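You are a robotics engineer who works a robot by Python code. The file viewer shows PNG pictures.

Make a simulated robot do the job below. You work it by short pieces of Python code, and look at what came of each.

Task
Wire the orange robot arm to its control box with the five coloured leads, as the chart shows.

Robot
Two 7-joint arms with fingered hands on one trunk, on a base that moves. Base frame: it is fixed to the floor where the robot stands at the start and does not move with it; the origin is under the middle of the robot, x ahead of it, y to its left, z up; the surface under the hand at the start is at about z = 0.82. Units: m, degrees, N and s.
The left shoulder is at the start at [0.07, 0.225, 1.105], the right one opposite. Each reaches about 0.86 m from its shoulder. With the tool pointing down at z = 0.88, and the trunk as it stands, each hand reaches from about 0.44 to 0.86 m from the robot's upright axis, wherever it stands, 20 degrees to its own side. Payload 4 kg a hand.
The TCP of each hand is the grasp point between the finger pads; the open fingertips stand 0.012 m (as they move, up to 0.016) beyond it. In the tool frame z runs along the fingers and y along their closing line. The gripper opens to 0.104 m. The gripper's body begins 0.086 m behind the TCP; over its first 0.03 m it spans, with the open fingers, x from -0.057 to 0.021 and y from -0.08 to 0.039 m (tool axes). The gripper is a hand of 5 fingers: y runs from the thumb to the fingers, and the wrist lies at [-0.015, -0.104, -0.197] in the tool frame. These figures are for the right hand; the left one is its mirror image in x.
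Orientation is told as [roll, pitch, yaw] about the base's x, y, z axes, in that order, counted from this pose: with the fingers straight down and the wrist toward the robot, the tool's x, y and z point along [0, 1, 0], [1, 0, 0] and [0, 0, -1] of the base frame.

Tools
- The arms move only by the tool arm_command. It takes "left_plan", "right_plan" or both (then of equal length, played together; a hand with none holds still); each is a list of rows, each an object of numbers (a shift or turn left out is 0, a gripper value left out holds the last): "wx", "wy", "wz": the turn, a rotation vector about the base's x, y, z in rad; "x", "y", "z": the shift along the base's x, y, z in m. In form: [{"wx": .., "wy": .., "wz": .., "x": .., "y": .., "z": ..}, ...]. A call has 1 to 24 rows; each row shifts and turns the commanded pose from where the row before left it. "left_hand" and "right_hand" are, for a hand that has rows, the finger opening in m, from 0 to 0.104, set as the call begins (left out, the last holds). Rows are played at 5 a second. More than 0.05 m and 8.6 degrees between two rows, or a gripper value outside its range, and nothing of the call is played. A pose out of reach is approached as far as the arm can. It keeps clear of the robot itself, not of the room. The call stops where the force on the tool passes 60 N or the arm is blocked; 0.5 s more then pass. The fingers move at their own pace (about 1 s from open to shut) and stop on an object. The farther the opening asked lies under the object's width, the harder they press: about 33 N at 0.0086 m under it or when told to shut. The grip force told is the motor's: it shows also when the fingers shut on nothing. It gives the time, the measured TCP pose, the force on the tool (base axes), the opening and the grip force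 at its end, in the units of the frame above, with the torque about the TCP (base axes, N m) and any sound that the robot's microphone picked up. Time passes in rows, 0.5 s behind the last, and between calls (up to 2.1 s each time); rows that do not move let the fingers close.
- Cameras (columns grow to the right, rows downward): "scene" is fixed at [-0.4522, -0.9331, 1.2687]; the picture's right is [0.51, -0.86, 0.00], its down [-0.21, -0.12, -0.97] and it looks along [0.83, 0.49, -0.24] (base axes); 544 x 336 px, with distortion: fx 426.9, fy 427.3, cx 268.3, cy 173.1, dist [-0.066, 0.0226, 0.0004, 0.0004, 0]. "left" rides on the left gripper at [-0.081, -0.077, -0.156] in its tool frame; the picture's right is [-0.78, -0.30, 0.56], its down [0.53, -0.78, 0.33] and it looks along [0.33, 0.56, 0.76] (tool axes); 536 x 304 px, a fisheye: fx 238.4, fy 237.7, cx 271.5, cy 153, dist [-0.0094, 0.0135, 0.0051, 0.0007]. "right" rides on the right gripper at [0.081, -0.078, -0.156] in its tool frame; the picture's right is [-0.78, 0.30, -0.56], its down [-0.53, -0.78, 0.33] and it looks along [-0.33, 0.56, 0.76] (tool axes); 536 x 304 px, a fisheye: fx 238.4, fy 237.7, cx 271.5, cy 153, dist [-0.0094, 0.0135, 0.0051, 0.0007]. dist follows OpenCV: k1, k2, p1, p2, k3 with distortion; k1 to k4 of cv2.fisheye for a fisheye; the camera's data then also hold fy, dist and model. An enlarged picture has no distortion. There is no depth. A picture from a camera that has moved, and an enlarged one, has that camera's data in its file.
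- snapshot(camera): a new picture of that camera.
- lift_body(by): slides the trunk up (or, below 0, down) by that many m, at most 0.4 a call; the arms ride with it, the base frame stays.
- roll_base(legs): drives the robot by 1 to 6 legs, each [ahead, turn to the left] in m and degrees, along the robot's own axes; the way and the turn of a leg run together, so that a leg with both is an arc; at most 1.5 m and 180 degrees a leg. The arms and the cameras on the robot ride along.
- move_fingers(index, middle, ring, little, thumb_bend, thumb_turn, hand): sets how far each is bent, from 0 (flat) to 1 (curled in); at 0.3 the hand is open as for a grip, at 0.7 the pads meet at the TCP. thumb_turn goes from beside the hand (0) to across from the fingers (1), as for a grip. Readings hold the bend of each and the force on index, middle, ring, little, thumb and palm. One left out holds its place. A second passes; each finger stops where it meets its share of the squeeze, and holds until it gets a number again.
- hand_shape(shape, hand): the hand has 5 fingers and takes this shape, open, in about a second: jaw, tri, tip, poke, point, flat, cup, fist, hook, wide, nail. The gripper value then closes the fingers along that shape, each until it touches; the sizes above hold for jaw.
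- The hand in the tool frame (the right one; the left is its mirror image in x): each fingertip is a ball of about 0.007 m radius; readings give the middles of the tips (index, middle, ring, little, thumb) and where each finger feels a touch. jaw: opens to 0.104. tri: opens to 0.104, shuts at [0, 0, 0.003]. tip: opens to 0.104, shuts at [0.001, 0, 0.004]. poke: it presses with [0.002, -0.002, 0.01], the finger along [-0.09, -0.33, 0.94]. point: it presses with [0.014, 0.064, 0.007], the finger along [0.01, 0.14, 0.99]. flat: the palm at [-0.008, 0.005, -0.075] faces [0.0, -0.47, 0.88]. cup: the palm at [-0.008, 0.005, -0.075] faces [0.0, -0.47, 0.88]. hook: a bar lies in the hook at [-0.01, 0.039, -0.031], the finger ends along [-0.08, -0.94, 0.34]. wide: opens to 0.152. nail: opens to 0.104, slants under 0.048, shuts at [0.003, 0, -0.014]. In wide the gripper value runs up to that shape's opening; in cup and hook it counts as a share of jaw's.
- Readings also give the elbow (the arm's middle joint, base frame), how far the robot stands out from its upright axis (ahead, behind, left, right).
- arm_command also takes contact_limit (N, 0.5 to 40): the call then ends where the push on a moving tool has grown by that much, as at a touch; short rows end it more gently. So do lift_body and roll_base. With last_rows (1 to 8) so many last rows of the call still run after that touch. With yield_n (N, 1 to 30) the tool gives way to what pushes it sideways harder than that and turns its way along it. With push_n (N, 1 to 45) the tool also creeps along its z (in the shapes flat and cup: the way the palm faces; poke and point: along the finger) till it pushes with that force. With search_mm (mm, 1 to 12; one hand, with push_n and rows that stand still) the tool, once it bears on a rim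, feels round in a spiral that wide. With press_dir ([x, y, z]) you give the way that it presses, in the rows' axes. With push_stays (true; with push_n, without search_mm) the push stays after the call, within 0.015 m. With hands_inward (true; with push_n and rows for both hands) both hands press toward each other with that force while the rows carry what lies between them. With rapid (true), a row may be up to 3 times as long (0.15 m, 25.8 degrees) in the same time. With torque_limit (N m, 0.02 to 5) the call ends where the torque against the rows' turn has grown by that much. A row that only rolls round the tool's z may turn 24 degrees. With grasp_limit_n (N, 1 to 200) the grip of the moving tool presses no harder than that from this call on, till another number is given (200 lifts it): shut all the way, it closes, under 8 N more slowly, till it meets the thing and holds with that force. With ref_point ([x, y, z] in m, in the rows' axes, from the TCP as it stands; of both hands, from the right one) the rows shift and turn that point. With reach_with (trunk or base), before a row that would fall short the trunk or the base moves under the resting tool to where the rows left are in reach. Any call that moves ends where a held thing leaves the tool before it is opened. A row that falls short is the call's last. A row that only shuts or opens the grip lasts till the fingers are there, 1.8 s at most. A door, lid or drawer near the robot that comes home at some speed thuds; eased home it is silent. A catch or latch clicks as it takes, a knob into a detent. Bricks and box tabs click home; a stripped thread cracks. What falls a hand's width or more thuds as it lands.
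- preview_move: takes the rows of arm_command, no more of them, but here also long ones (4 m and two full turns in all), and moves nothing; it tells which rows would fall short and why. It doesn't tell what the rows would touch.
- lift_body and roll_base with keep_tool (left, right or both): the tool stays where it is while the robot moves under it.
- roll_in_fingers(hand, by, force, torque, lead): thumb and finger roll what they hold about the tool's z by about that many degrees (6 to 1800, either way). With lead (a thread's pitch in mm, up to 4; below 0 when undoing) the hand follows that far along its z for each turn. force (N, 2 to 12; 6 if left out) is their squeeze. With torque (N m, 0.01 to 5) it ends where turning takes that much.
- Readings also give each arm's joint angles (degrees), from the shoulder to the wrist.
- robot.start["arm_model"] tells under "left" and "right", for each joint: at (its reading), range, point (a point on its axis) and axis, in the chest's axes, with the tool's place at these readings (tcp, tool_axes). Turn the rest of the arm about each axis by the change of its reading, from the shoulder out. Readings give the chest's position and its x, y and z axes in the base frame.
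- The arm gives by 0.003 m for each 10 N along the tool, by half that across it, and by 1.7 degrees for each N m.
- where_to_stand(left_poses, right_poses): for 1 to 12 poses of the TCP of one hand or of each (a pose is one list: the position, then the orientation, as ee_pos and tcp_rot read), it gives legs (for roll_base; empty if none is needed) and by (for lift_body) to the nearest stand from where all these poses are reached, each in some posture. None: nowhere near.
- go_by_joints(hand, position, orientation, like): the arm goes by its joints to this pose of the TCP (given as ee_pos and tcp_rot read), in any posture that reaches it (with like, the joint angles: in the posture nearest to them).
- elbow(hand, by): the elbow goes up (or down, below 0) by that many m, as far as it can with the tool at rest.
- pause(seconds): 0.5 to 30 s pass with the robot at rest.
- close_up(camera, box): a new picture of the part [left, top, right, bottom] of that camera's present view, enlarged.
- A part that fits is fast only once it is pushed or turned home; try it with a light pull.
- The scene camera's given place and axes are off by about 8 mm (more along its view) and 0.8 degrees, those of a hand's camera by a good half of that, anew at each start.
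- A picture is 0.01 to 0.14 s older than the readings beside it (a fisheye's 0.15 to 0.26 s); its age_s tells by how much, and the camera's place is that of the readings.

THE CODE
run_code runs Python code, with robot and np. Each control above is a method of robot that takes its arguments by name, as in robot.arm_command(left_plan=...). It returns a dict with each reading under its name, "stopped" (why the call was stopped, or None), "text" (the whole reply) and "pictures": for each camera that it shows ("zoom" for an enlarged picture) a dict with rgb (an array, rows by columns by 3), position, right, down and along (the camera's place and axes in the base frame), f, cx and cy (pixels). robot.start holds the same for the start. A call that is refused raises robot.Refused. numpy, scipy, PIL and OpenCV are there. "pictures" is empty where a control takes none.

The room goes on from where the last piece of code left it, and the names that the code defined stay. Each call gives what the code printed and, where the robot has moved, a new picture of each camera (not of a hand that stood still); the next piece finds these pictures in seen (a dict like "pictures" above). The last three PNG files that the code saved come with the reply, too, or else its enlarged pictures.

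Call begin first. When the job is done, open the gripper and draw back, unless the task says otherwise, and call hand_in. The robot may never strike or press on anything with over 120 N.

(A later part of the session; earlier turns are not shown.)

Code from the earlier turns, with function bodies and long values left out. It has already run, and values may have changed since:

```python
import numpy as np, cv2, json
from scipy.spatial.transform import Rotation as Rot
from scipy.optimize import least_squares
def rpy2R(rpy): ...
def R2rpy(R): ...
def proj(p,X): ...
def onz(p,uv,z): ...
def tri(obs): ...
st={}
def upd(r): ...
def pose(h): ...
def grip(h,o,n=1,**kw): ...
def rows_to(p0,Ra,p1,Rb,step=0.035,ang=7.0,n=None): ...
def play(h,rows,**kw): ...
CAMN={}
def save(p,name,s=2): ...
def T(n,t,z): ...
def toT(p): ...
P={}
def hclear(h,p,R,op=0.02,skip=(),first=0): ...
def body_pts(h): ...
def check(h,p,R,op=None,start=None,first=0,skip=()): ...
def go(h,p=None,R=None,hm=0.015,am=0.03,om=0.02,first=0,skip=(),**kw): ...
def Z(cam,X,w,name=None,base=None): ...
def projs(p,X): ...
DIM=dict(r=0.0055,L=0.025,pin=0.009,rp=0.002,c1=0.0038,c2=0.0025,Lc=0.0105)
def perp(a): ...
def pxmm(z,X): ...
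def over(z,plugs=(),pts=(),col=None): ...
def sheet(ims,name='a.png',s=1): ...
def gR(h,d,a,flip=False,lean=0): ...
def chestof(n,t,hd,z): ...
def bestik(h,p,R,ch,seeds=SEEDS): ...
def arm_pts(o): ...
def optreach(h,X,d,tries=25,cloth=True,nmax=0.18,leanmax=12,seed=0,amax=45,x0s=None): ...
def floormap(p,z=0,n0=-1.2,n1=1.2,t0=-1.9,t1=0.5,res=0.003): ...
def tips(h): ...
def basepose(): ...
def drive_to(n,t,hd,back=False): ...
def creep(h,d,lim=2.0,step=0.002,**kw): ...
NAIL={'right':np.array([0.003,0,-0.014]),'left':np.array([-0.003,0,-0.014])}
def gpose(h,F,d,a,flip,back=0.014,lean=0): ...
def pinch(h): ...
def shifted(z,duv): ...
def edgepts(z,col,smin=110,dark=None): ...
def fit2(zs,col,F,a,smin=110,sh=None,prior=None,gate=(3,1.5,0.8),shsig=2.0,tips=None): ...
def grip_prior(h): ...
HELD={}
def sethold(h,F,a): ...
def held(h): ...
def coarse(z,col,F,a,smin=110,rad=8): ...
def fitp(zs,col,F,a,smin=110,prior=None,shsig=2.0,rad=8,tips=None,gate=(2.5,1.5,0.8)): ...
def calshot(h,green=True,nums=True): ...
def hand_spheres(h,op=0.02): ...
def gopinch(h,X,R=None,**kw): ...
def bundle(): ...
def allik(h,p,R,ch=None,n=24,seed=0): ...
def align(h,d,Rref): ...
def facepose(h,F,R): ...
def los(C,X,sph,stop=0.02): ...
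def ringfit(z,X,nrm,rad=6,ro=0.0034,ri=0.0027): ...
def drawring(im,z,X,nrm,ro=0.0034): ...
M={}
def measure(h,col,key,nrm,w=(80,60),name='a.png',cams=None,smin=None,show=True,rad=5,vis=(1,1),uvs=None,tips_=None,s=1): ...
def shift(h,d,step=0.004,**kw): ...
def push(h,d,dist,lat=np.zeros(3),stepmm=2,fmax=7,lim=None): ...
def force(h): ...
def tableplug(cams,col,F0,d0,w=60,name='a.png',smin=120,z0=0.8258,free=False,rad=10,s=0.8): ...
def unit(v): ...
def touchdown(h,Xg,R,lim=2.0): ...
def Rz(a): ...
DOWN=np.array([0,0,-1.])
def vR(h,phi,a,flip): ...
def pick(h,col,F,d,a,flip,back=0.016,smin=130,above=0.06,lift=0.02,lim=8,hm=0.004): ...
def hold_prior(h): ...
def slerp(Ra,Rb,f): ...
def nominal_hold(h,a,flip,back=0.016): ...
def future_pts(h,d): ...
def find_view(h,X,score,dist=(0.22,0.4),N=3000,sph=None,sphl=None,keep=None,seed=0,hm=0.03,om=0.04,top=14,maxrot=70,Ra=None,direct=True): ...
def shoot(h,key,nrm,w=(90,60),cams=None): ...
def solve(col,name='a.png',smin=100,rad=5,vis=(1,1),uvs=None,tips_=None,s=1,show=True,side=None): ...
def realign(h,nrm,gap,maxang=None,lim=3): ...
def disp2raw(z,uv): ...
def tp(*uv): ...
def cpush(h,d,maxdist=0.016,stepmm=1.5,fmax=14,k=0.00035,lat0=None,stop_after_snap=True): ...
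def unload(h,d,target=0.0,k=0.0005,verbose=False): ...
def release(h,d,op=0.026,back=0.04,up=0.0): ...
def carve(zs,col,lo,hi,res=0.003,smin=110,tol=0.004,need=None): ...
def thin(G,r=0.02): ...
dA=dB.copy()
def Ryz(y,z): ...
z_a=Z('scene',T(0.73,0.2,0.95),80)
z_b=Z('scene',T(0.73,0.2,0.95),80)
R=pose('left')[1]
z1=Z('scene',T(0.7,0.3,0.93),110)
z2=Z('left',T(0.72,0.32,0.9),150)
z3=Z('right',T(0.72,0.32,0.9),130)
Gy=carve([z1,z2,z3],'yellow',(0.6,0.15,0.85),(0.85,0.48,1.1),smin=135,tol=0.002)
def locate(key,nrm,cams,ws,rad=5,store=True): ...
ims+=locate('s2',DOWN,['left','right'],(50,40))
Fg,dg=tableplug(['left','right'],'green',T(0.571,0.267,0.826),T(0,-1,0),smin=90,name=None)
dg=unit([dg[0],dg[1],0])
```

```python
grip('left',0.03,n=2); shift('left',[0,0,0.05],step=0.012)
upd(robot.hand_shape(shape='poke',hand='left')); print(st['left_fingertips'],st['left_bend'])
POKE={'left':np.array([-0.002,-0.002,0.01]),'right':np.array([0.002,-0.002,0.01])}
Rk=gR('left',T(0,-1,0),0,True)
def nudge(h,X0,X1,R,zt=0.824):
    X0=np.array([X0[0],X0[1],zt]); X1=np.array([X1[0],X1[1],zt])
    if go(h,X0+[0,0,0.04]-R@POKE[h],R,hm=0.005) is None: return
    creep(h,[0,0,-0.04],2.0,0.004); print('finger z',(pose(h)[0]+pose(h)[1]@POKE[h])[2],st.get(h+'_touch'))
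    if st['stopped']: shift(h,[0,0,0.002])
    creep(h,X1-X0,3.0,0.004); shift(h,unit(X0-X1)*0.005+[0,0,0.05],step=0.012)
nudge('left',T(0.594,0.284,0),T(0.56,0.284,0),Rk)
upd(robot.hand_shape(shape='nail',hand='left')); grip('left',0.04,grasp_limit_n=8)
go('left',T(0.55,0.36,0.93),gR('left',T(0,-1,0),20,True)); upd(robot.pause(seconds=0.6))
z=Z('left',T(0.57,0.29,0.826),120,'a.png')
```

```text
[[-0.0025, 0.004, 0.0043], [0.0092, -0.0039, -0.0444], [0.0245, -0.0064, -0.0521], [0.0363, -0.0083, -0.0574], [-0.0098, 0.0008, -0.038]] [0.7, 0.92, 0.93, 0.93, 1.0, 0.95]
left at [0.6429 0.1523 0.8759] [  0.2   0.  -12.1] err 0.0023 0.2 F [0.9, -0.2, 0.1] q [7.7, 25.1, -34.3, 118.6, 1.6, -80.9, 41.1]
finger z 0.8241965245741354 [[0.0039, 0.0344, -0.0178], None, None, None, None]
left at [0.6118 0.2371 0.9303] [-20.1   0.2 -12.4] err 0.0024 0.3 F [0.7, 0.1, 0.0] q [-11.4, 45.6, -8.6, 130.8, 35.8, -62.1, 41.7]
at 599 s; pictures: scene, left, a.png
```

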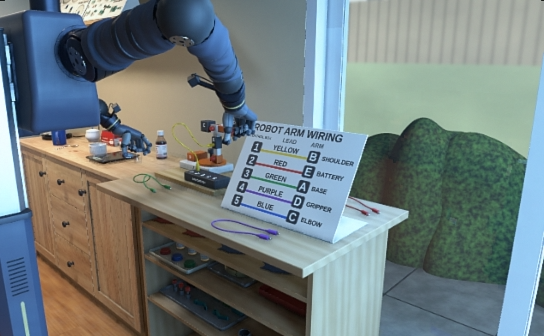

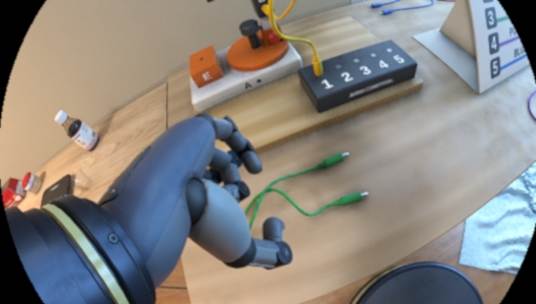

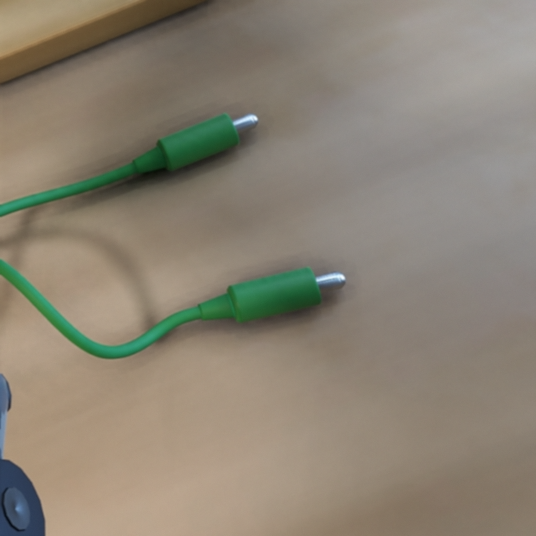

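```python
def upd(r):
    if 'left_ee_pos' in r:
        for k in('left_touch','right_touch'): st[k]=None
    for k,v in r.items():
        if k not in('pictures','text'): st[k]=v
    for l in r.get('text','').split('\n'):
        if 'heard' in l and 'snap' not in l: print('   !!',l)
    return r
def pick(h,col,F,d,a,flip,back=0.016,smin=130,above=0.06,lift=0.02,lim=8,hm=0.004,lean=0,zmax=0.004):
    R=gR(h,d,a,flip,lean); Xg=F-d*back
    grip(h,0.022,grasp_limit_n=lim)
    if gopinch(h,Xg+[0,0,above],R,quiet=True) is None: return
    if gopinch(h,Xg+[0,0,0.015],R,hm=hm,step=0.015,quiet=True) is None: return
    upd(robot.pause(seconds=0.6))
    z=Z(h,F-d*0.013,90); F2,a2,sh,n=fitp([z],col,F,d,smin=smin,prior=lambda F_,a_:np.r_[(F_[2]-a_[2]*0.013-F[2])/0.0003,a_[2]/0.03],rad=6)
    print('refined',np.round(toT(F2-F)*1000,1),toT(a2),n); ims=[over(z,[(F2,a2)])]
    if np.linalg.norm(F2-F)<0.006 and n[0]>80: F=F2; d=unit([a2[0],a2[1],0])
    else: print('refinement not used')
    R=gR(h,d,a,flip,lean); Xg=F-d*back
    touchdown(h,Xg,R)
    if pinch(h)[2]>Xg[2]+zmax:
        print('too high, not closing'); ims.append(Z(h,Xg,120)['rgb']); sheet(ims,'a.png',0.8); return False
    grip(h,0.0,n=3,grasp_limit_n=lim); print(tips(h),st.get(h+'_touch'))
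    shift(h,[0,0,lift],step=0.005); upd(robot.pause(seconds=0.5)); print(tips(h))
    at=R.T@d; HELD[h]=(NAIL[h]+np.array([0,-0.002,0.004])+at*back,at)
    F0,a0=held(h); z=Z(h,F0-a0*0.013,80); ims.append(over(z,[(F0,a0)])); sheet(ims,'a.png',0.8); return True
def clickplug(z,face,tail,zz=0.826):
    A=onz(z,face,zz); B=onz(z,tail,zz); print('click',toT(A),toT(unit(A-B)),'len %.3f'%np.linalg.norm(A-B)); return A,unit(A-B)
Fg,dg=clickplug(z,(316,285),(233,304)); Fg1,dg1=clickplug(z,(233,129),(162,155))
pick('left','green',Fg,dg,28,True,smin=90)
```

```text
click [0.5496 0.2689 0.826 ] [-0.1635 -0.9865  0.    ] len 0.026
click [0.6098 0.2661 0.826 ] [-0.0495 -0.9988  0.    ] len 0.026
refined [0.3 0.8 0.2] [-0.1373 -0.99    0.0321] [231]
STOPPED stopped in row 7 (left hand): the force on the tool changed by as much as was asked; the commanded pose now lies on the row's line, as far along as the tool got
tips z [np.float64(0.8284), np.float64(0.8293)] pinch [0.5517 0.2878 0.8289] [0.0, 0.0, 0.0, 0.0, 0.3, 0.0] None
op 0.0059 gf 7.7 idx [-0.0037  0.0089 -0.0142] th [-0.0025 -0.0132 -0.0145] ff [6.8, 0.0, 0.0, 0.0, 7.3, 0.0] [[-0.0031, 0.0032, -0.0135], None, None, None, [-0.0021, -0.0071, -0.0142]]
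op 0.0047 gf 8.1 idx [-0.0036  0.0082 -0.0125] th [-0.0025 -0.0132 -0.0145] ff [7.1, 0.0, 0.1, 0.0, 7.1, 0.0]
at 610 s; pictures: scene, left, a.png
```

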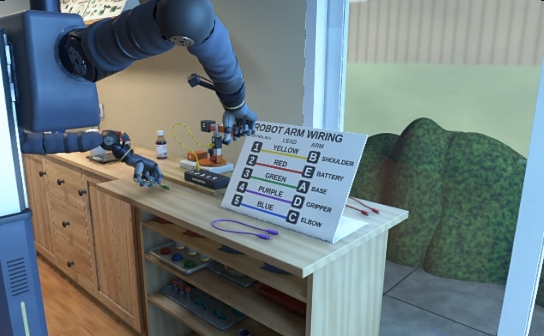

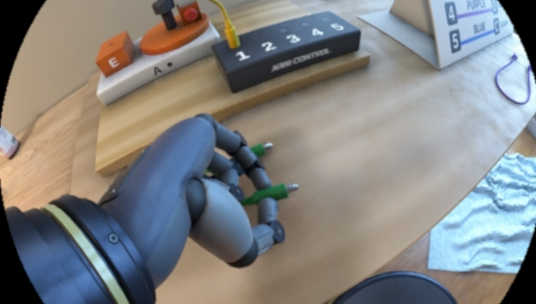

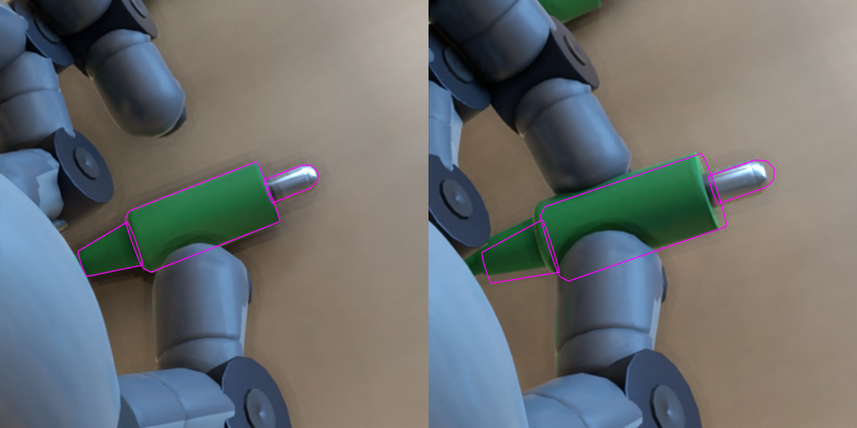

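```python
RA=gR('left',dA,28,True); pA=facepose('left',P['A'],RA)
print(hclear('left',pA,RA,0.012,first=0),hclear('left',pA,RA,0.012,first=7)); print(allik('left',pA,RA,n=16)[:3])
cur=(*pose('left'),np.array(st['left_joint angles']))
for X,R in [(T(0.57,0.33,0.9),gR('left',T(0.3,-1,0),28,True)),(T(0.66,0.43,0.9),RA),(T(0.74,0.43,0.87),RA),(T(0.745,0.33,0.855),RA),(T(0.77,0.33,0.852),RA)]:
    p=X-R@NAIL['left']; c=check('left',p,R,start=cur); print(c); cur=(p,R,c['q'])
```

```text
(0.0096, 'board', 7) (0.0096, 'board', 7)
[(25.17664331799881, array([ 30.,   2., -32.,  69., -28., -89., 126.]), (0.0965, 'box', 16)), (22.27971864445631, array([ 28.,  -0., -27.,  69., -33., -88., 123.]), (0.0964, 'box', 16)), (20.746006893207056, array([ 27.,  -2., -25.,  69., -35., -87., 122.]), (0.0964, 'box', 16))]
{'hand': (0.0297, 'table', 7), 'arm': (0.1499, 'table', 16), 'oth': 0.33, 'ik': 0.0, 'q': array([-14.,  26., -10., 125.,  16., -60.,  51.])}
{'hand': (0.0561, 'board', 7), 'arm': (0.1478, 'table', 11), 'oth': 0.325, 'ik': 0.0, 'q': array([  5.,  -8.,  -1., 105., -45., -82.,  93.])}
{'hand': (0.0253, 'board', 7), 'arm': (0.1269, 'box', 16), 'oth': 0.326, 'ik': 0.0, 'q': array([ 17.,  -7.,   1.,  84., -45., -76., 100.])}
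{'hand': (0.0103, 'board', 7), 'arm': (0.1035, 'box', 16), 'oth': 0.314, 'ik': 0.0, 'q': array([ 19., -15.,  -6.,  75., -54., -78., 110.])}
{'hand': (0.0073, 'board', 7), 'arm': (0.094, 'box', 16), 'oth': 0.314, 'ik': 0.0, 'q': array([ 24., -15.,  -5.,  67., -54., -76., 113.])}
at 610 s; pictures: none, as the robot has not moved
```

```python
grip('left',0.0,n=2,grasp_limit_n=18)
for X,R in [(T(0.57,0.33,0.9),gR('left',T(0.3,-1,0),28,True)),(T(0.66,0.43,0.9),RA),(T(0.73,0.43,0.875),RA)]:
    r=gopinch('left',X,R,step=0.02,ang=5,hm=0.004)
    if r is None or r['stopped']: break
r=upd(robot.elbow(hand='left',by=0.04)); print(st['left_joint angles'],tips('left'))
gopinch('left',T(0.735,0.335,0.858),RA,step=0.01,hm=0.004,contact_limit=3)
upd(robot.pause(seconds=0.6))
z1=Z('scene',T(0.7,0.3,0.93),100); z2=Z('left',(P['A']+pinch('left'))/2,140); sheet([z1['rgb'],z2['rgb']])
```

```text
left at [0.629  0.2    0.8876] [-27.9  -0.2   4.9] err 0.0029 0.5 F [0.6, 1.1, 0.0] q [-14.3, 25.7, -9.7, 125.4, 15.9, -59.7, 50.4]
left at [0.7395 0.2801 0.885 ] [-27.9   0.   76.6] err 0.0013 0.3 F [0.1, 0.1, -0.1] q [8.2, 12.6, -18.7, 105.5, -29.1, -95.8, 110.8]
left at [0.8074 0.2629 0.8614] [-27.8  -0.1  77. ] err 0.0024 0.3 F [-0.1, -0.1, 0.6] q [19.5, 11.8, -21.8, 87.0, -26.0, -89.7, 115.5]
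[28.4, 25.5, -42.7, 86.9, -8.4, -94.6, 131.9] op 0.0027 gf 8.4 idx [-0.0043  0.0083 -0.0128] th [-0.0017 -0.0118 -0.0145] ff [8.6, 0.0, 0.1, 0.1, 8.6, 0.0]
left at [0.7932 0.1706 0.8422] [-27.9  -0.1  77.1] err 0.0021 0.3 F [-0.1, -0.5, -0.8] q [31.4, 12.7, -47.7, 77.9, -14.2, -97.5, 136.2]
at 625 s; pictures: scene, left, a.png
```

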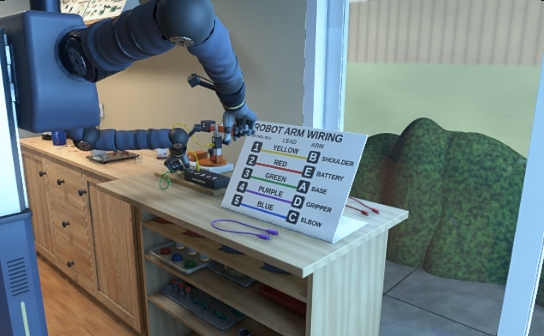

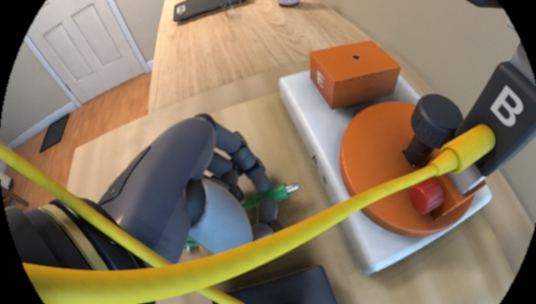

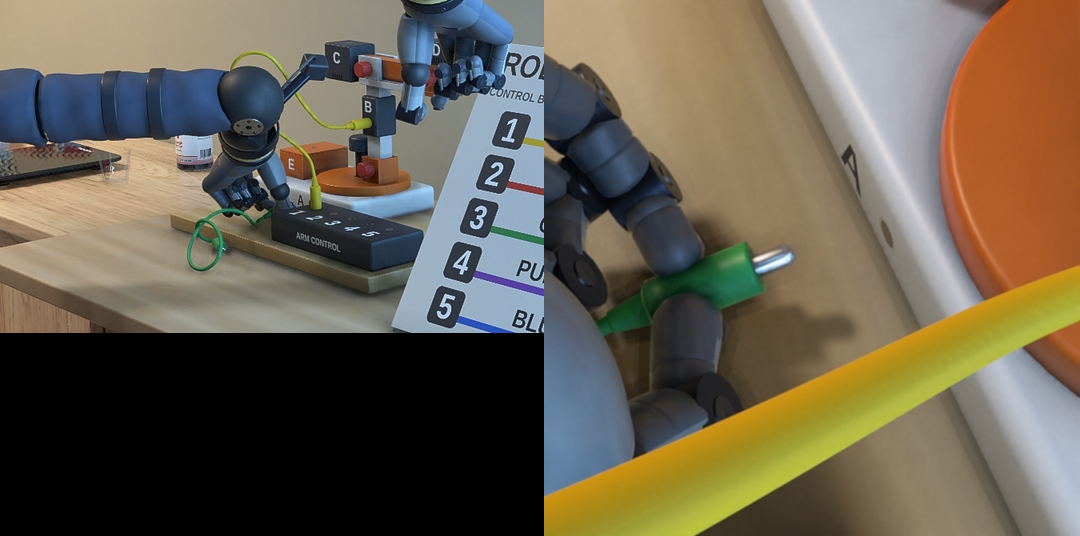

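```python
_hs0=hand_spheres
def hand_spheres(h,op=0.02):
    s=_hs0(h,op); s[21,3]=0.023; s[22,3]=0.014; return s
X_,r_=body_pts('left'); Yc=np.array([T(*g) for g in thin(Gy,0.012)])
v=find_view('right',P['A']-dA*0.006,lambda v:-abs(v@dA-0.3)*1.0-abs(v[2]+0.4),sph=future_pts('left',dA*0.035),sphl=(X_+dA*0.02,r_),keep=Yc,N=12000,maxrot=100,top=25,dist=(0.24,0.5),hm=0.022,om=0.03)
```

```text
view -0.97 cam [0.5912 0.0302 1.0545] tcp [0.7522 0.1287 1.023 ] [-28. -37.  69.] dir [ 0.4609  0.7339 -0.499 ]
at 625 s; pictures: scene
```

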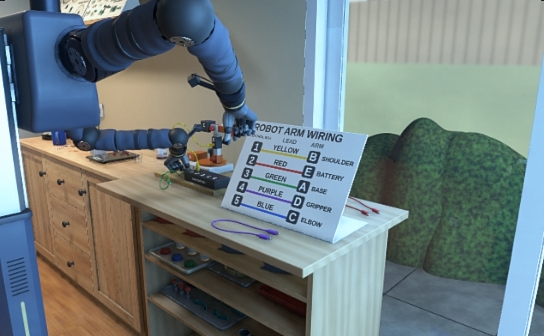

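```python
go('right',v[0],v[1],hm=0.012,contact_limit=4); upd(robot.pause(seconds=0.6))
shoot('left','A',dA,w=(110,50)); solve('green',smin=80);
```

```text
right at [ 0.7647 -0.0336  1.0229] [-27.3 -37.5  68.6] err 0.0023 0.3 F [0.1, -0.4, -0.5] q [45.0, 35.4, -57.6, 92.0, 97.9, -19.8, -65.9]
held F [-0.0173 -0.0012 -0.0022] a [-0.927  -0.0067  0.375 ] tilt 22.0 side -0.4 back 17.5 off [2.  0.6 4.9]
ring [11.0, 15.0] dP [-0.7  0.8  0.7] e [ 0.7  0.1 -0.4 -0.5] n [159, 66] res [-0. -0.  0.  0.]
tip gap 21.4 mm lat [-0.  -2.1 -1.8] a [ 0.9946 -0.0188  0.1024] ang 5.9
at 640 s; pictures: scene, right, a.png
```

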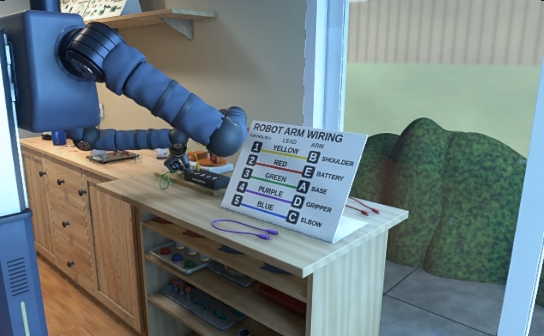

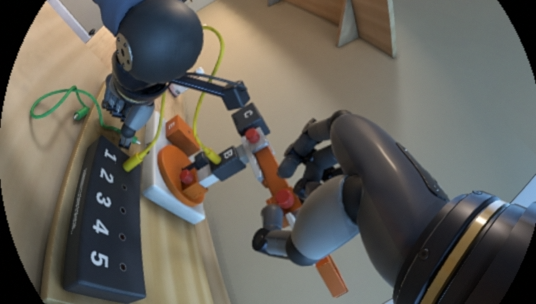

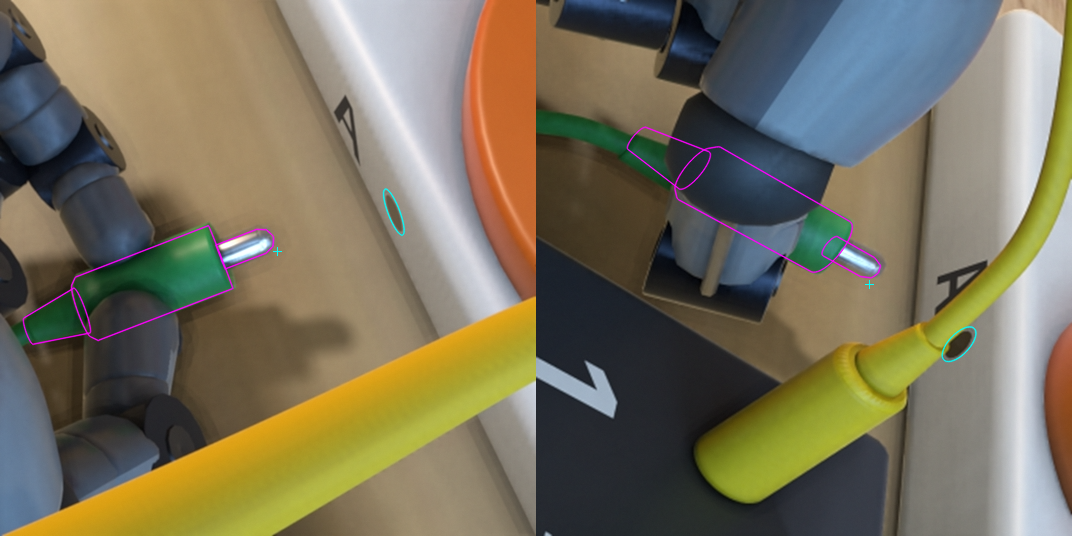

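```python
P['A']=M['X'].copy()
realign('left',dA,0.007); upd(robot.pause(seconds=0.6))
shoot('left','A',dA,w=(90,44)); solve('green',smin=70,vis=(0,1));
```

```text
clear now/inserted (0.0126, 'board', 7) (0.0059, 'toparm', 21)
held F [-0.0151 -0.0007  0.0041] a [-0.8812  0.0377  0.4712] tilt 28.1 side 2.2 back 19.1 off [4.7 0.3 8.8]
ring [0, 13.8] dP [0. 0. 0.] e None n [230, 61] res [-0.1 -0.1  0.   0. ]
tip gap 9.1 mm lat [0.  0.3 5.8] a [ 0.994   0.0255 -0.1068] ang 6.6
at 642 s; pictures: scene, left, a.png
```

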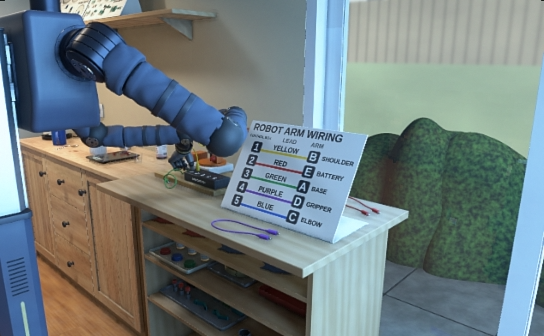

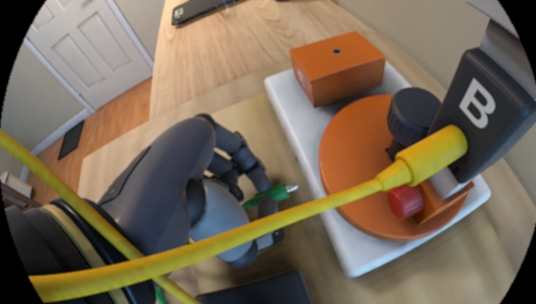

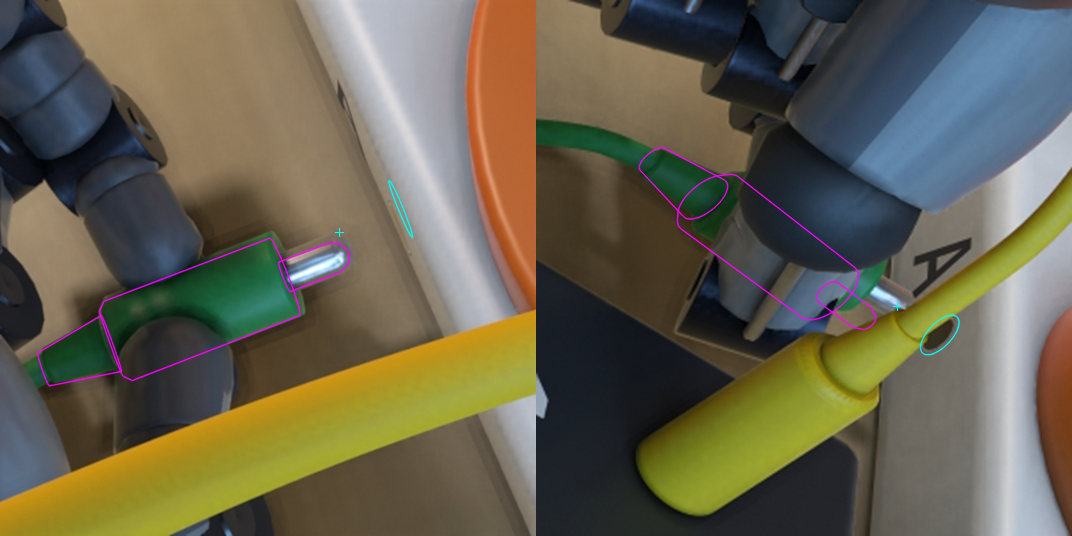

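```python
def msolve(pts,socks,name='a.png',s=0.8):
    """pts per view: list of (uv, s) with s the place along the axis from the face (None: anywhere on the axis); socks per view: uv, 'auto' or None"""
    h,key,nrm,zs=M['h'],M['key'],M['nrm'],M['raw']; X=P[key]; F0,a0=held(h)
    uv=[ringfit(z,X,nrm)[0] if isinstance(u,str) else (proj(z,X) if u is None else disp2raw(z,u)) for z,u in zip(zs,socks)]
    zs=[shifted(z,u-proj(z,X)) for z,u in zip(zs,uv)]; u_,v_=perp(a0); Rt=pose(h)[1]
    def un(x): return F0+x[:3]*1e-3,unit(a0+(u_*x[3]+v_*x[4])*0.03)
    def f(x):
        F,a=un(x); out=[]
        for z,pp in zip(zs,pts):
            k=pxmm(z,F)
            for q,s_ in pp:
                q=disp2raw(z,q)
                if s_ is None:
                    A,B=projs(z,np.array([F,F-a*0.03])); e=unit(B-A); out.append([np.cross(np.r_[e,0],np.r_[q-A,0])[2]/k/0.25])
                else:
                    A,B=projs(z,np.array([F,F-a*0.03])); e=unit(B-A); d=(proj(z,F+a*s_)-q)/k; out.append([np.cross(np.r_[e,0],np.r_[d,0])[2]/0.25,d@e/0.6])
        return np.concatenate(out+[x[:3]/10,x[3:]/8])
    r=least_squares(f,np.zeros(5)); F,a=un(r.x); sethold(h,F,a); tip=F+a*DIM['pin']; d=X-tip; ax=d@nrm; lat=d-ax*nrm
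    print('res',np.round(r.fun[:-5],1)); print('tip gap %.1f mm lat'%(ax*1000),np.round(toT(lat)*1000,1),'a',toT(a),'ang %.1f'%np.degrees(np.arccos(np.clip(a@nrm,-1,1))))
    ims=[drawring(over(z,[(F,a)],pts=[X-nrm*ax]),z,X,nrm) for z in zs]
    sheet([cv2.resize(i[:,106:439],(536,536),interpolation=cv2.INTER_CUBIC) if i.shape[0]<400 else i for i in ims],name,s)
    M.update(F=F,a=a,X=X,zs=zs,gap=ax,lat=lat)
TIPC=DIM['pin']-DIM['rp']
HELD['left']=(np.array([-0.0173,-0.0012,-0.0022]),unit([-0.927,-0.0067,0.375]))
msolve([[((334,256),TIPC),((45,369),-0.036),((289,274),0)],[((880-536,293),None),((903-536,306),None),((652-536,160),-0.036)]],[None,'auto'])
```

```text
held F [-0.0184 -0.0044 -0.0028] a [-0.9612 -0.0548  0.2702] tilt 15.7 side -3.1 back 17.9 off [ 1.8 -1.7  6. ]
res [-0.1 -0.4  0.4  0.4  0.2  1.4 -0.   0.2 -0.4 -1.1]
tip gap 8.6 mm lat [ 0.1  4.9 -4.1] a [ 0.9917 -0.0669  0.1096] ang 6.9
at 642 s; pictures: a.png
```

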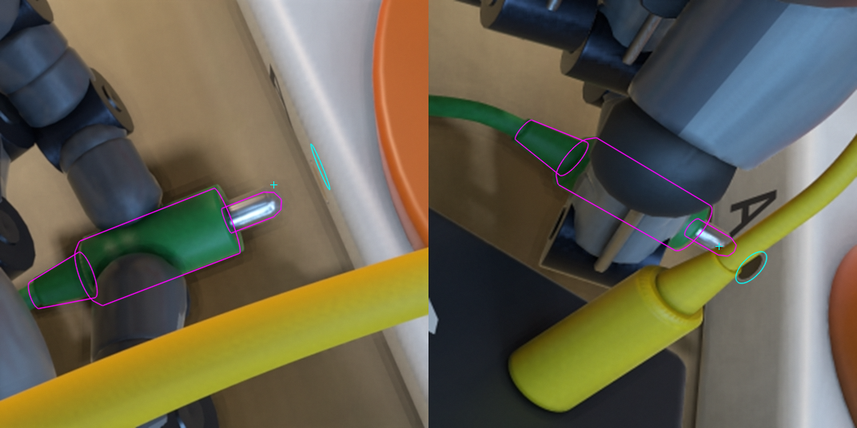

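```python
print(toT(held('left')[0]),toT(P['A']),toT(pinch('left')),tips('left'))
za=Z('left',P['A']-dA*0.008,44); zb=Z('right',P['A']-dA*0.008,24)
A_=cv2.convertScaleAbs(za['rgb'],alpha=2.0,beta=-80)
sheet([over(dict(za,rgb=A_),pts=[P['A']+T(0,0.006,0),P['A']-T(0,0.006,0),P['A']-dA*0.009]),over(zb,pts=[P['A'],P['A']-dA*0.009])])
```

```text
[0.7663 0.3265 0.8545] [0.7847 0.3305 0.8515] [0.7478 0.3311 0.8591] op 0.0026 gf 8.3 idx [-0.0043  0.0083 -0.0128] th [-0.0017 -0.0118 -0.0145] ff [8.0, 0.0, 0.1, 0.1, 7.9, 0.0]
at 642 s; pictures: a.png
```

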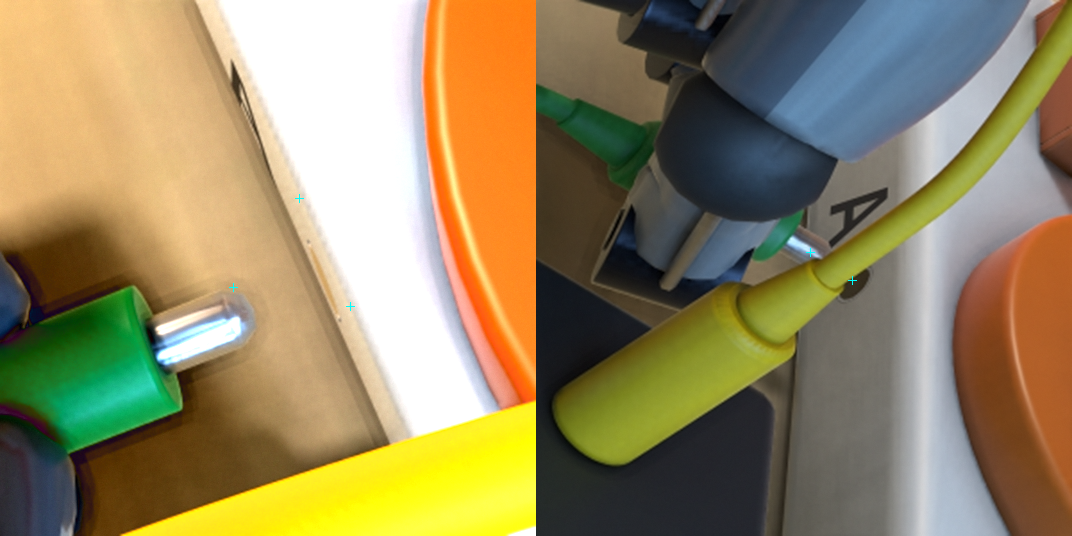

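```python
M['raw']=[za,zb]
msolve([[((234,320),TIPC),((160,344),0),((20,385),None)],[((790-536,242),None),((812-536,254),None),((578-536,113),-0.036)]],[(324.5,280.5),'auto'])
```

```text
held F [-0.0196  0.0002  0.0013] a [-0.962  -0.1443  0.2316] tilt 13.4 side -8.3 back 19.2 off [ 1.8  4.8 10.5]
res [-0.1 -1.6  0.2 -1.1  0.8 -0.6  0.2  0.4  2.1]
tip gap 6.1 mm lat [ 0.   1.1 -1. ] a [ 0.9769 -0.1562  0.1457] ang 11.7
at 642 s; pictures: a.png
```

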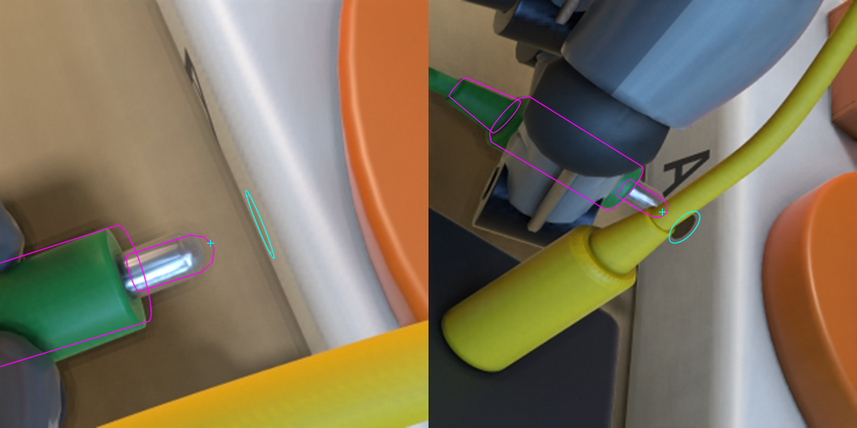

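```python
HELD['left']=(np.array([-0.0184,-0.002,-0.002]),unit([-0.9612,-0.04,0.28]))
grip('left',0.0,n=2,grasp_limit_n=20)
shift('left',T(0,0.0008,-0.0008)+dA*0.003,contact_limit=3)
cpush('left',dA,0.0095,fmax=6)
za=Z('left',P['A']-dA*0.012,60); zb=Z('right',P['A']-dA*0.008,24); sheet([za['rgb'],zb['rgb']],'a.png',0.8)
```

```text
2.1 mm  F 0.1 lat [ 0.   0.  -0.4] gf 9.0 [9.0, 0.0, 0.0, 0.1, 8.9, 0.1]  []
2.5 mm  F 0.4 lat [0.  0.1 0.4] gf 9.2 [9.0, 0.1, 0.1, 0.1, 9.0, 0.0]  []
4.2 mm  F 0.7 lat [-0.  -0.5 -0.2] gf 9.1 [9.3, 0.0, 0.0, 0.1, 9.1, 0.0]  []
5.9 mm  F 1.8 lat [-0.  -1.6 -0.8] gf 20.5 [17.0, 0.0, 0.0, 0.1, 18.7, 0.0]  []
6.2 mm  F 2.9 lat [-0.  -1.5 -0.2] gf 20.0 [17.7, 0.1, 0.0, 0.1, 19.1, 0.1]  []
7.6 mm  F 4.9 lat [-0.  -1.5 -0.7] gf 20.5 [17.9, 0.0, 0.1, 0.0, 19.5, 0.0]  []
at 652 s; pictures: scene, left, a.png
```

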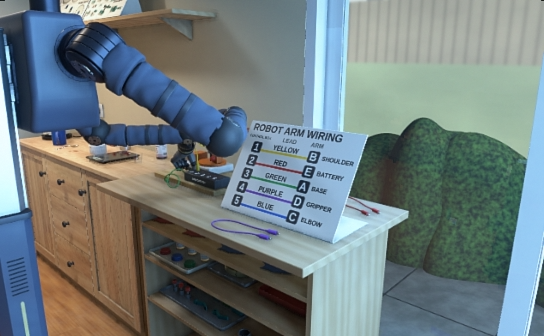

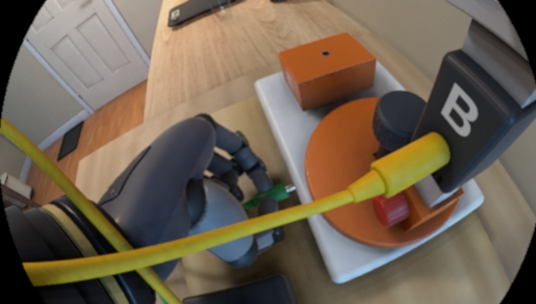

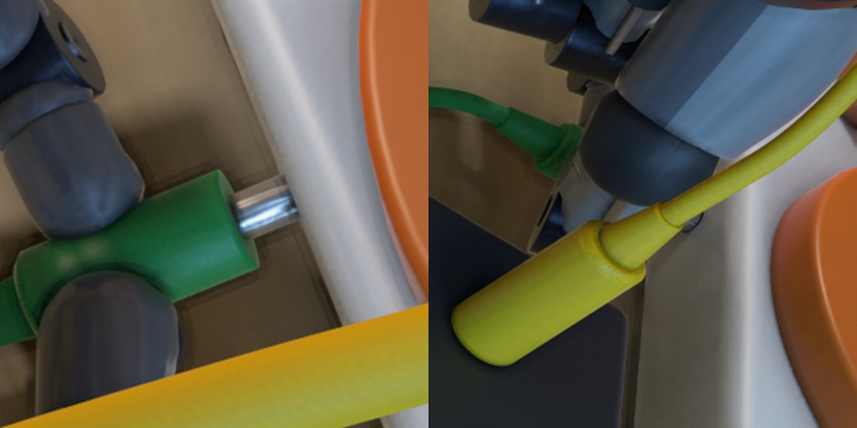

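```python
ok=cpush('left',dA,0.018,fmax=12.5)
za=Z('left',P['A']-dA*0.012,60); zb=Z('right',T(0.8,0.24,1.02),60); sheet([za['rgb'],zb['rgb']],'a.png',0.8)
```

```text
-0.1 mm  F 6.3 lat [-0.  -1.   0.4] gf 19.3 [18.9, 0.0, 0.1, 0.1, 19.3, 0.1]  []
1.6 mm  F 7.8 lat [ 0.   0.1 -1.1] gf 20.1 [19.1, 0.0, 0.1, 0.0, 19.5, 0.0]  []
1.5 mm  F 11.6 lat [ 0.   0.  -0.2] gf 20.2 [19.6, 0.1, 0.1, 0.0, 19.6, 0.0]  []
1.7 mm  F 13.7 lat [ 0.   1.5 -0. ] gf 19.5 [20.2, 0.0, 0.1, 0.0, 19.4, 0.0]  []
at 657 s; pictures: scene, a.png
```

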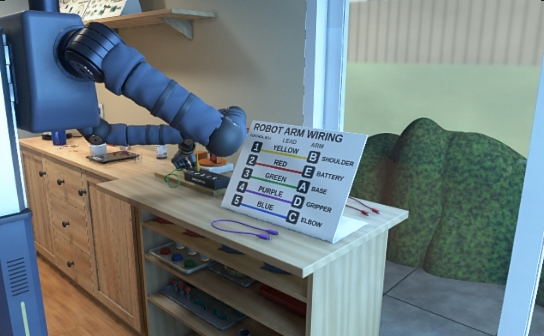

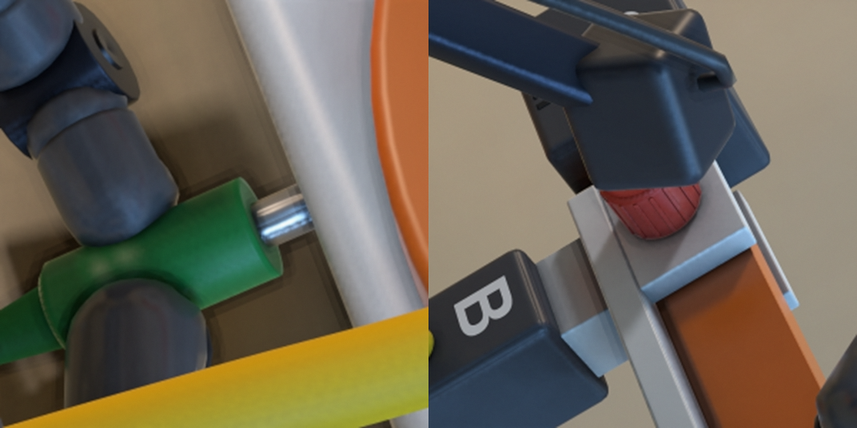

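```python
f=force('left'); print(toT(f),toT(st['left_torque']),st['left_touch'],tips('left'))
p,R=pose('left'); print('cam',toT(p+R@CAMN['left'][0]),'pinch',toT(pinch('left')),'tcp',toT(p),R2rpy(R))
za=Z('right',T(0.76,0.3,0.93),130); zb=Z('scene',T(0.78,0.26,1.0),50); sheet([za['rgb'],zb['rgb']],'a.png',1)
```

```text
[-13.3079   1.5016  -0.02  ] [ 0.0066 -0.1725  0.    ] [[-0.0013, 0.0033, -0.0097], None, None, None, [-0.0001, -0.0067, -0.0093]] op 0.0018 gf 19.9 idx [-0.0038  0.0067 -0.0132] th [-0.0017 -0.0122 -0.0151] ff [20.2, 0.0, 0.1, 0.0, 19.1, 0.0]
cam [0.7806 0.2539 1.0169] pinch [0.7618 0.3312 0.8562] tcp [0.7643 0.3312 0.8421] [-22.   -0.   77.3]
at 657 s; pictures: scene, a.png
```

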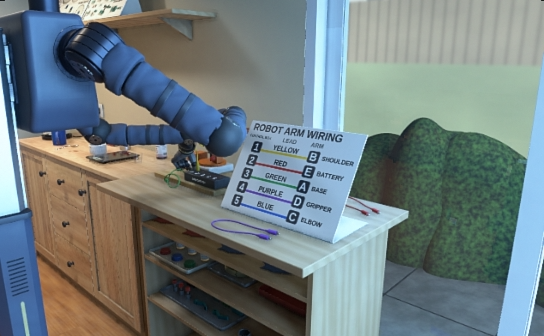

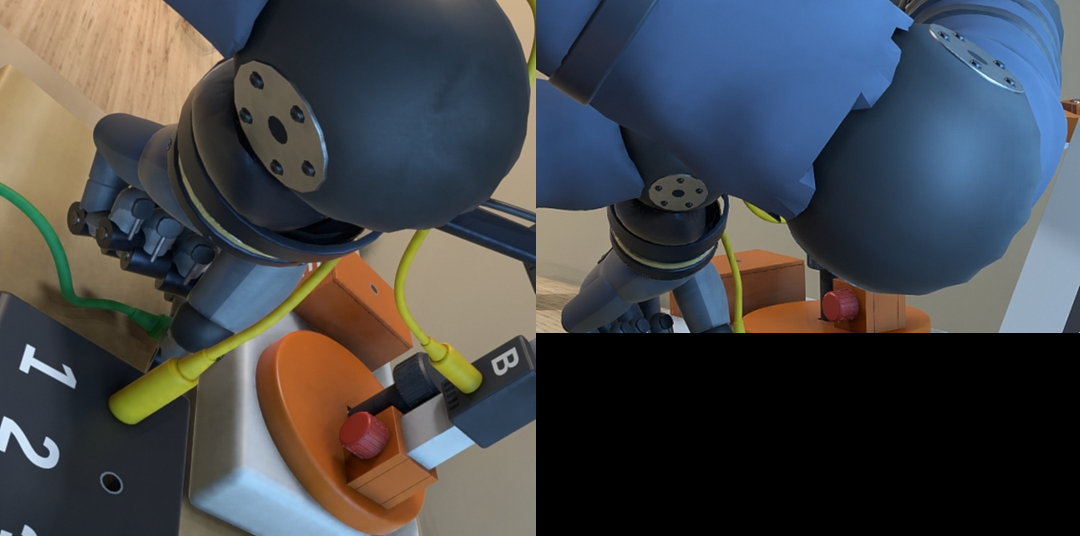

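```python
grip('left',0.0,n=2,grasp_limit_n=24); print(tips('left'))
ok=cpush('left',dA,0.006,stepmm=1.0,fmax=17)
za=Z('left',P['A']-dA*0.012,60); zb=Z('right',P['A']-dA*0.02,28); sheet([za['rgb'],zb['rgb']],'a.png',0.8); print(toT(st['left_torque']))
```

```text
op 0.0019 gf 23.9 idx [-0.0038  0.0067 -0.0132] th [-0.0018 -0.0112 -0.015 ] ff [22.7, 0.0, 0.0, 0.0, 21.5, 0.0]
1.3 mm  F 14.6 lat [ 0.   0.7 -0.9] gf 24.4 [22.7, 0.0, 0.1, 0.0, 22.8, 0.0]  []
1.6 mm  F 17.0 lat [-0.  -0.4  0.1] gf 24.7 [23.6, 0.1, 0.1, 0.1, 23.9, 0.0]  []
1.9 mm  F 16.9 lat [0.  0.2 0.1] gf 24.0 [25.4, 0.0, 0.0, 0.0, 25.1, 0.0]  []
2.7 mm  F 17.7 lat [0.  0.2 0.6] gf 24.8 [25.9, 0.1, 0.0, 0.0, 25.6, 0.0]  []
[-0.0325 -0.181  -0.04  ]
at 663 s; pictures: scene, a.png
```

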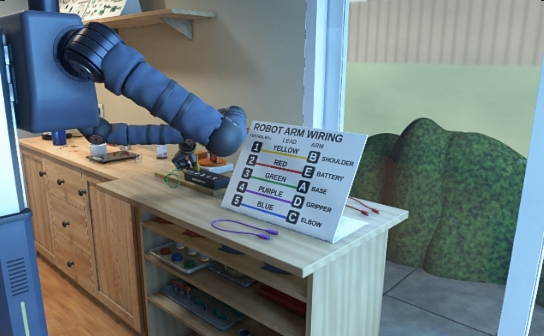

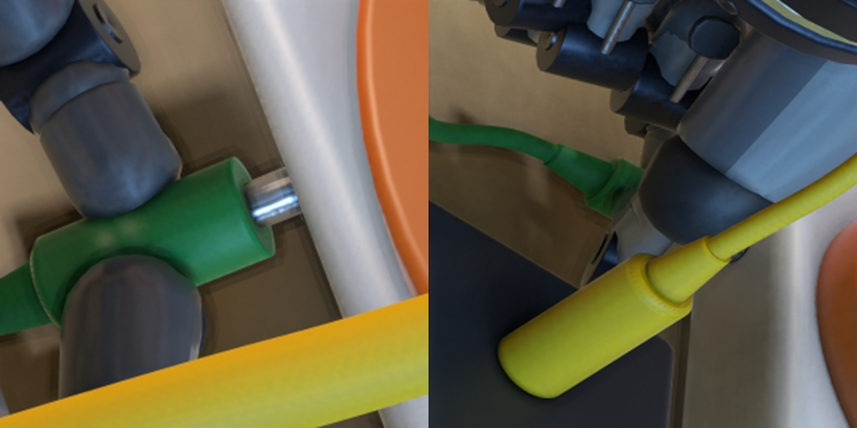

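```python
unload('left',dA,2.0)
za=Z('left',P['A']-dA*0.022,80); zb=Z('right',P['A']-dA*0.022,30)
ims=[]
for z in (za,zb):
    im=over(z,[(P['A']-dA*0.0055,dA)]); drawring(im,z,P['A'],dA); ims.append(im)
sheet(ims,'a.png',1); sheet([za['rgb'],zb['rgb']],'b.png',1)
```

```text
F [-1.8 -0.4  0. ] p [0.7652 0.3298 0.843 ]
at 667 s; pictures: scene, a.png, b.png
```

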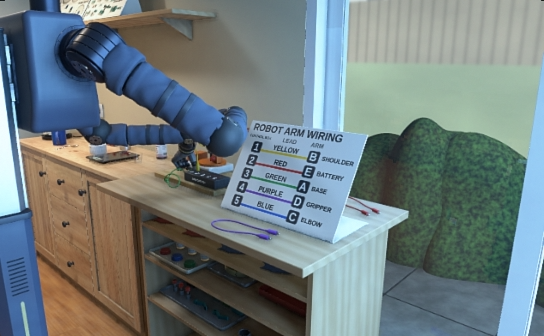

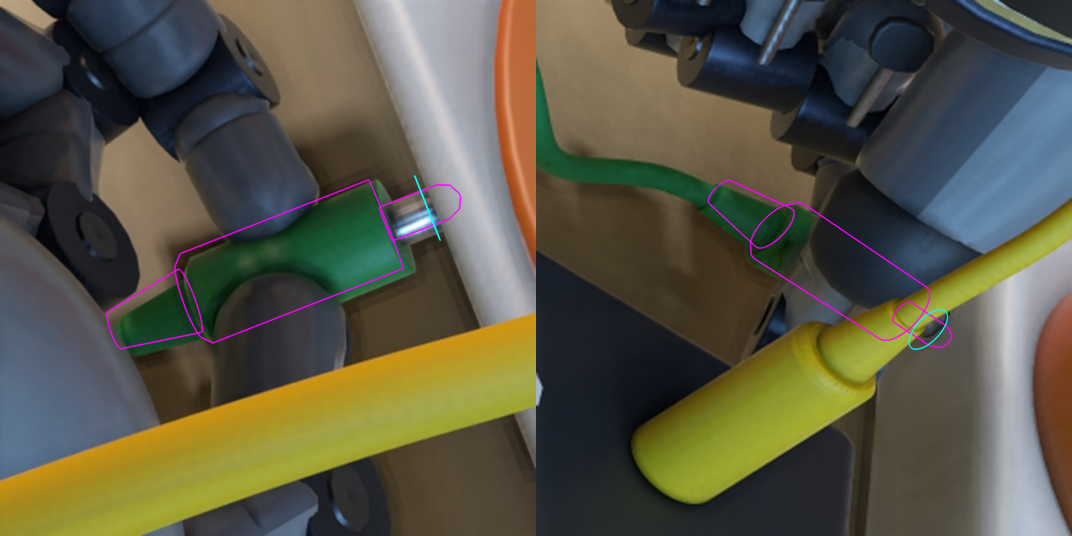

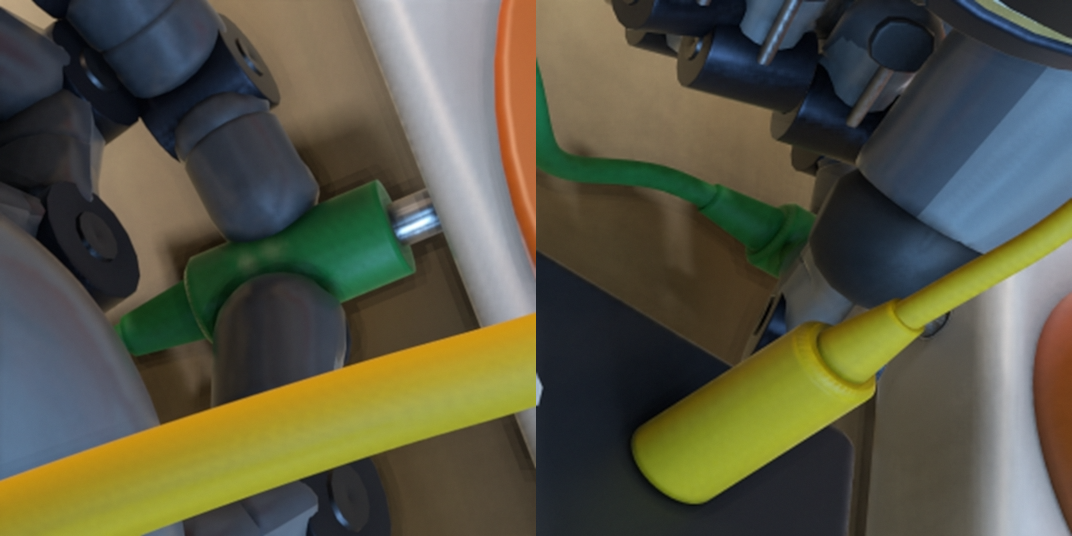

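```python
p,R=pose('left'); c=P['A']+dA*0.002; dR=Rot.from_rotvec(T(0,1,0)*np.radians(2.0)).as_matrix()
p1=c+dR@(p-c)+[0,0,0.0014]
play('left',rows_to(p,R,p1,dR@R,n=4),contact_limit=8); print(toT(force('left')),toT(st['left_torque']))
ok=cpush('left',dA,0.014,stepmm=1.5,fmax=16,k=0.0001)
za=Z('left',P['A']-dA*0.022,80); zb=Z('right',P['A']-dA*0.022,30); sheet([za['rgb'],zb['rgb']],'a.png',0.8); print(toT(st['left_torque']))
```

```text
[-1.389   1.0297 -0.1   ] [-0.0026 -0.0824 -0.02  ]
-0.1 mm  F 2.9 lat [ 0.   1.2 -0.5] gf 23.8 [20.3, 0.0, 0.0, 0.1, 19.1, 0.0]  []
0.1 mm  F 6.2 lat [ 0.   0.7 -0.2] gf 24.1 [23.1, 0.1, 0.0, 0.1, 21.9, 0.0]  []
0.6 mm  F 7.0 lat [0.  0.2 0.4] gf 23.7 [23.2, 0.0, 0.0, 0.1, 22.1, 0.0]  []
0.9 mm  F 9.5 lat [ 0.   0.3 -0.5] gf 23.5 [23.1, 0.0, 0.0, 0.0, 22.2, 0.0]  []
1.5 mm  F 11.4 lat [0.  0.6 0.2] gf 24.0 [24.0, 0.0, 0.0, 0.0, 22.8, 0.1]  []
1.5 mm  F 12.9 lat [ 0.   0.8 -0.3] gf 23.9 [24.1, 0.0, 0.0, 0.0, 23.3, 0.0]  []
2.8 mm  F 16.3 lat [0.  0.3 0. ] gf 23.9 [23.9, 0.1, 0.1, 0.0, 24.2, 0.0]  []
[-0.0143 -0.2179 -0.02  ]
at 679 s; pictures: scene, a.png
```

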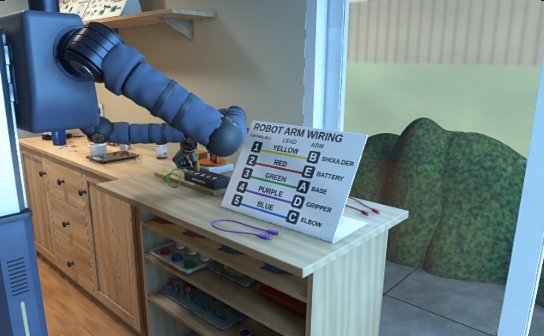

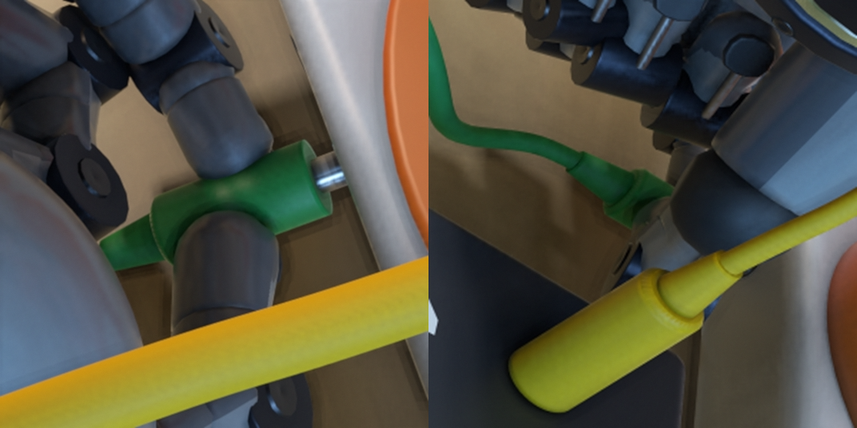

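```python
def twist(h,c,axis,deg,n=4,lim=6):
    p,R=pose(h); w=np.array(axis)*np.radians(deg)/n
    r=upd(robot.arm_command(**{h+'_plan':[dict(wx=float(w[0]),wy=float(w[1]),wz=float(w[2]))]*n+[dict(x=0.)]*3},ref_point=[float(v) for v in c-p],contact_limit=lim))
    f=np.array(r.get(h+'_mean force',r[h+'_wrist_force'])); print('tw',deg,'F',np.round(toT(f),1),'tq',np.round(toT(st[h+'_torque']),2),'p',toT(pinch(h)),r['stopped'] or '',[l for l in r['text'].split('\n') if 'heard' in l]); return r
c=P['A'].copy()
twist('left',c,dA,6); twist('left',c,dA,-6)
za=Z('left',P['A']-dA*0.015,60); save(za,'a.png',0.8)
```

```text
tw 6 F [-15.    0.9  -0.2] tq [-0.09 -0.16 -0.03] p [0.7666 0.3305 0.8595]  []
tw -6 F [-8.6 -0.2  0.7] tq [ 0.01 -0.12 -0.03] p [0.7697 0.3308 0.8588]  ['heard: snap']
at 682 s; pictures: scene, left, a.png
```

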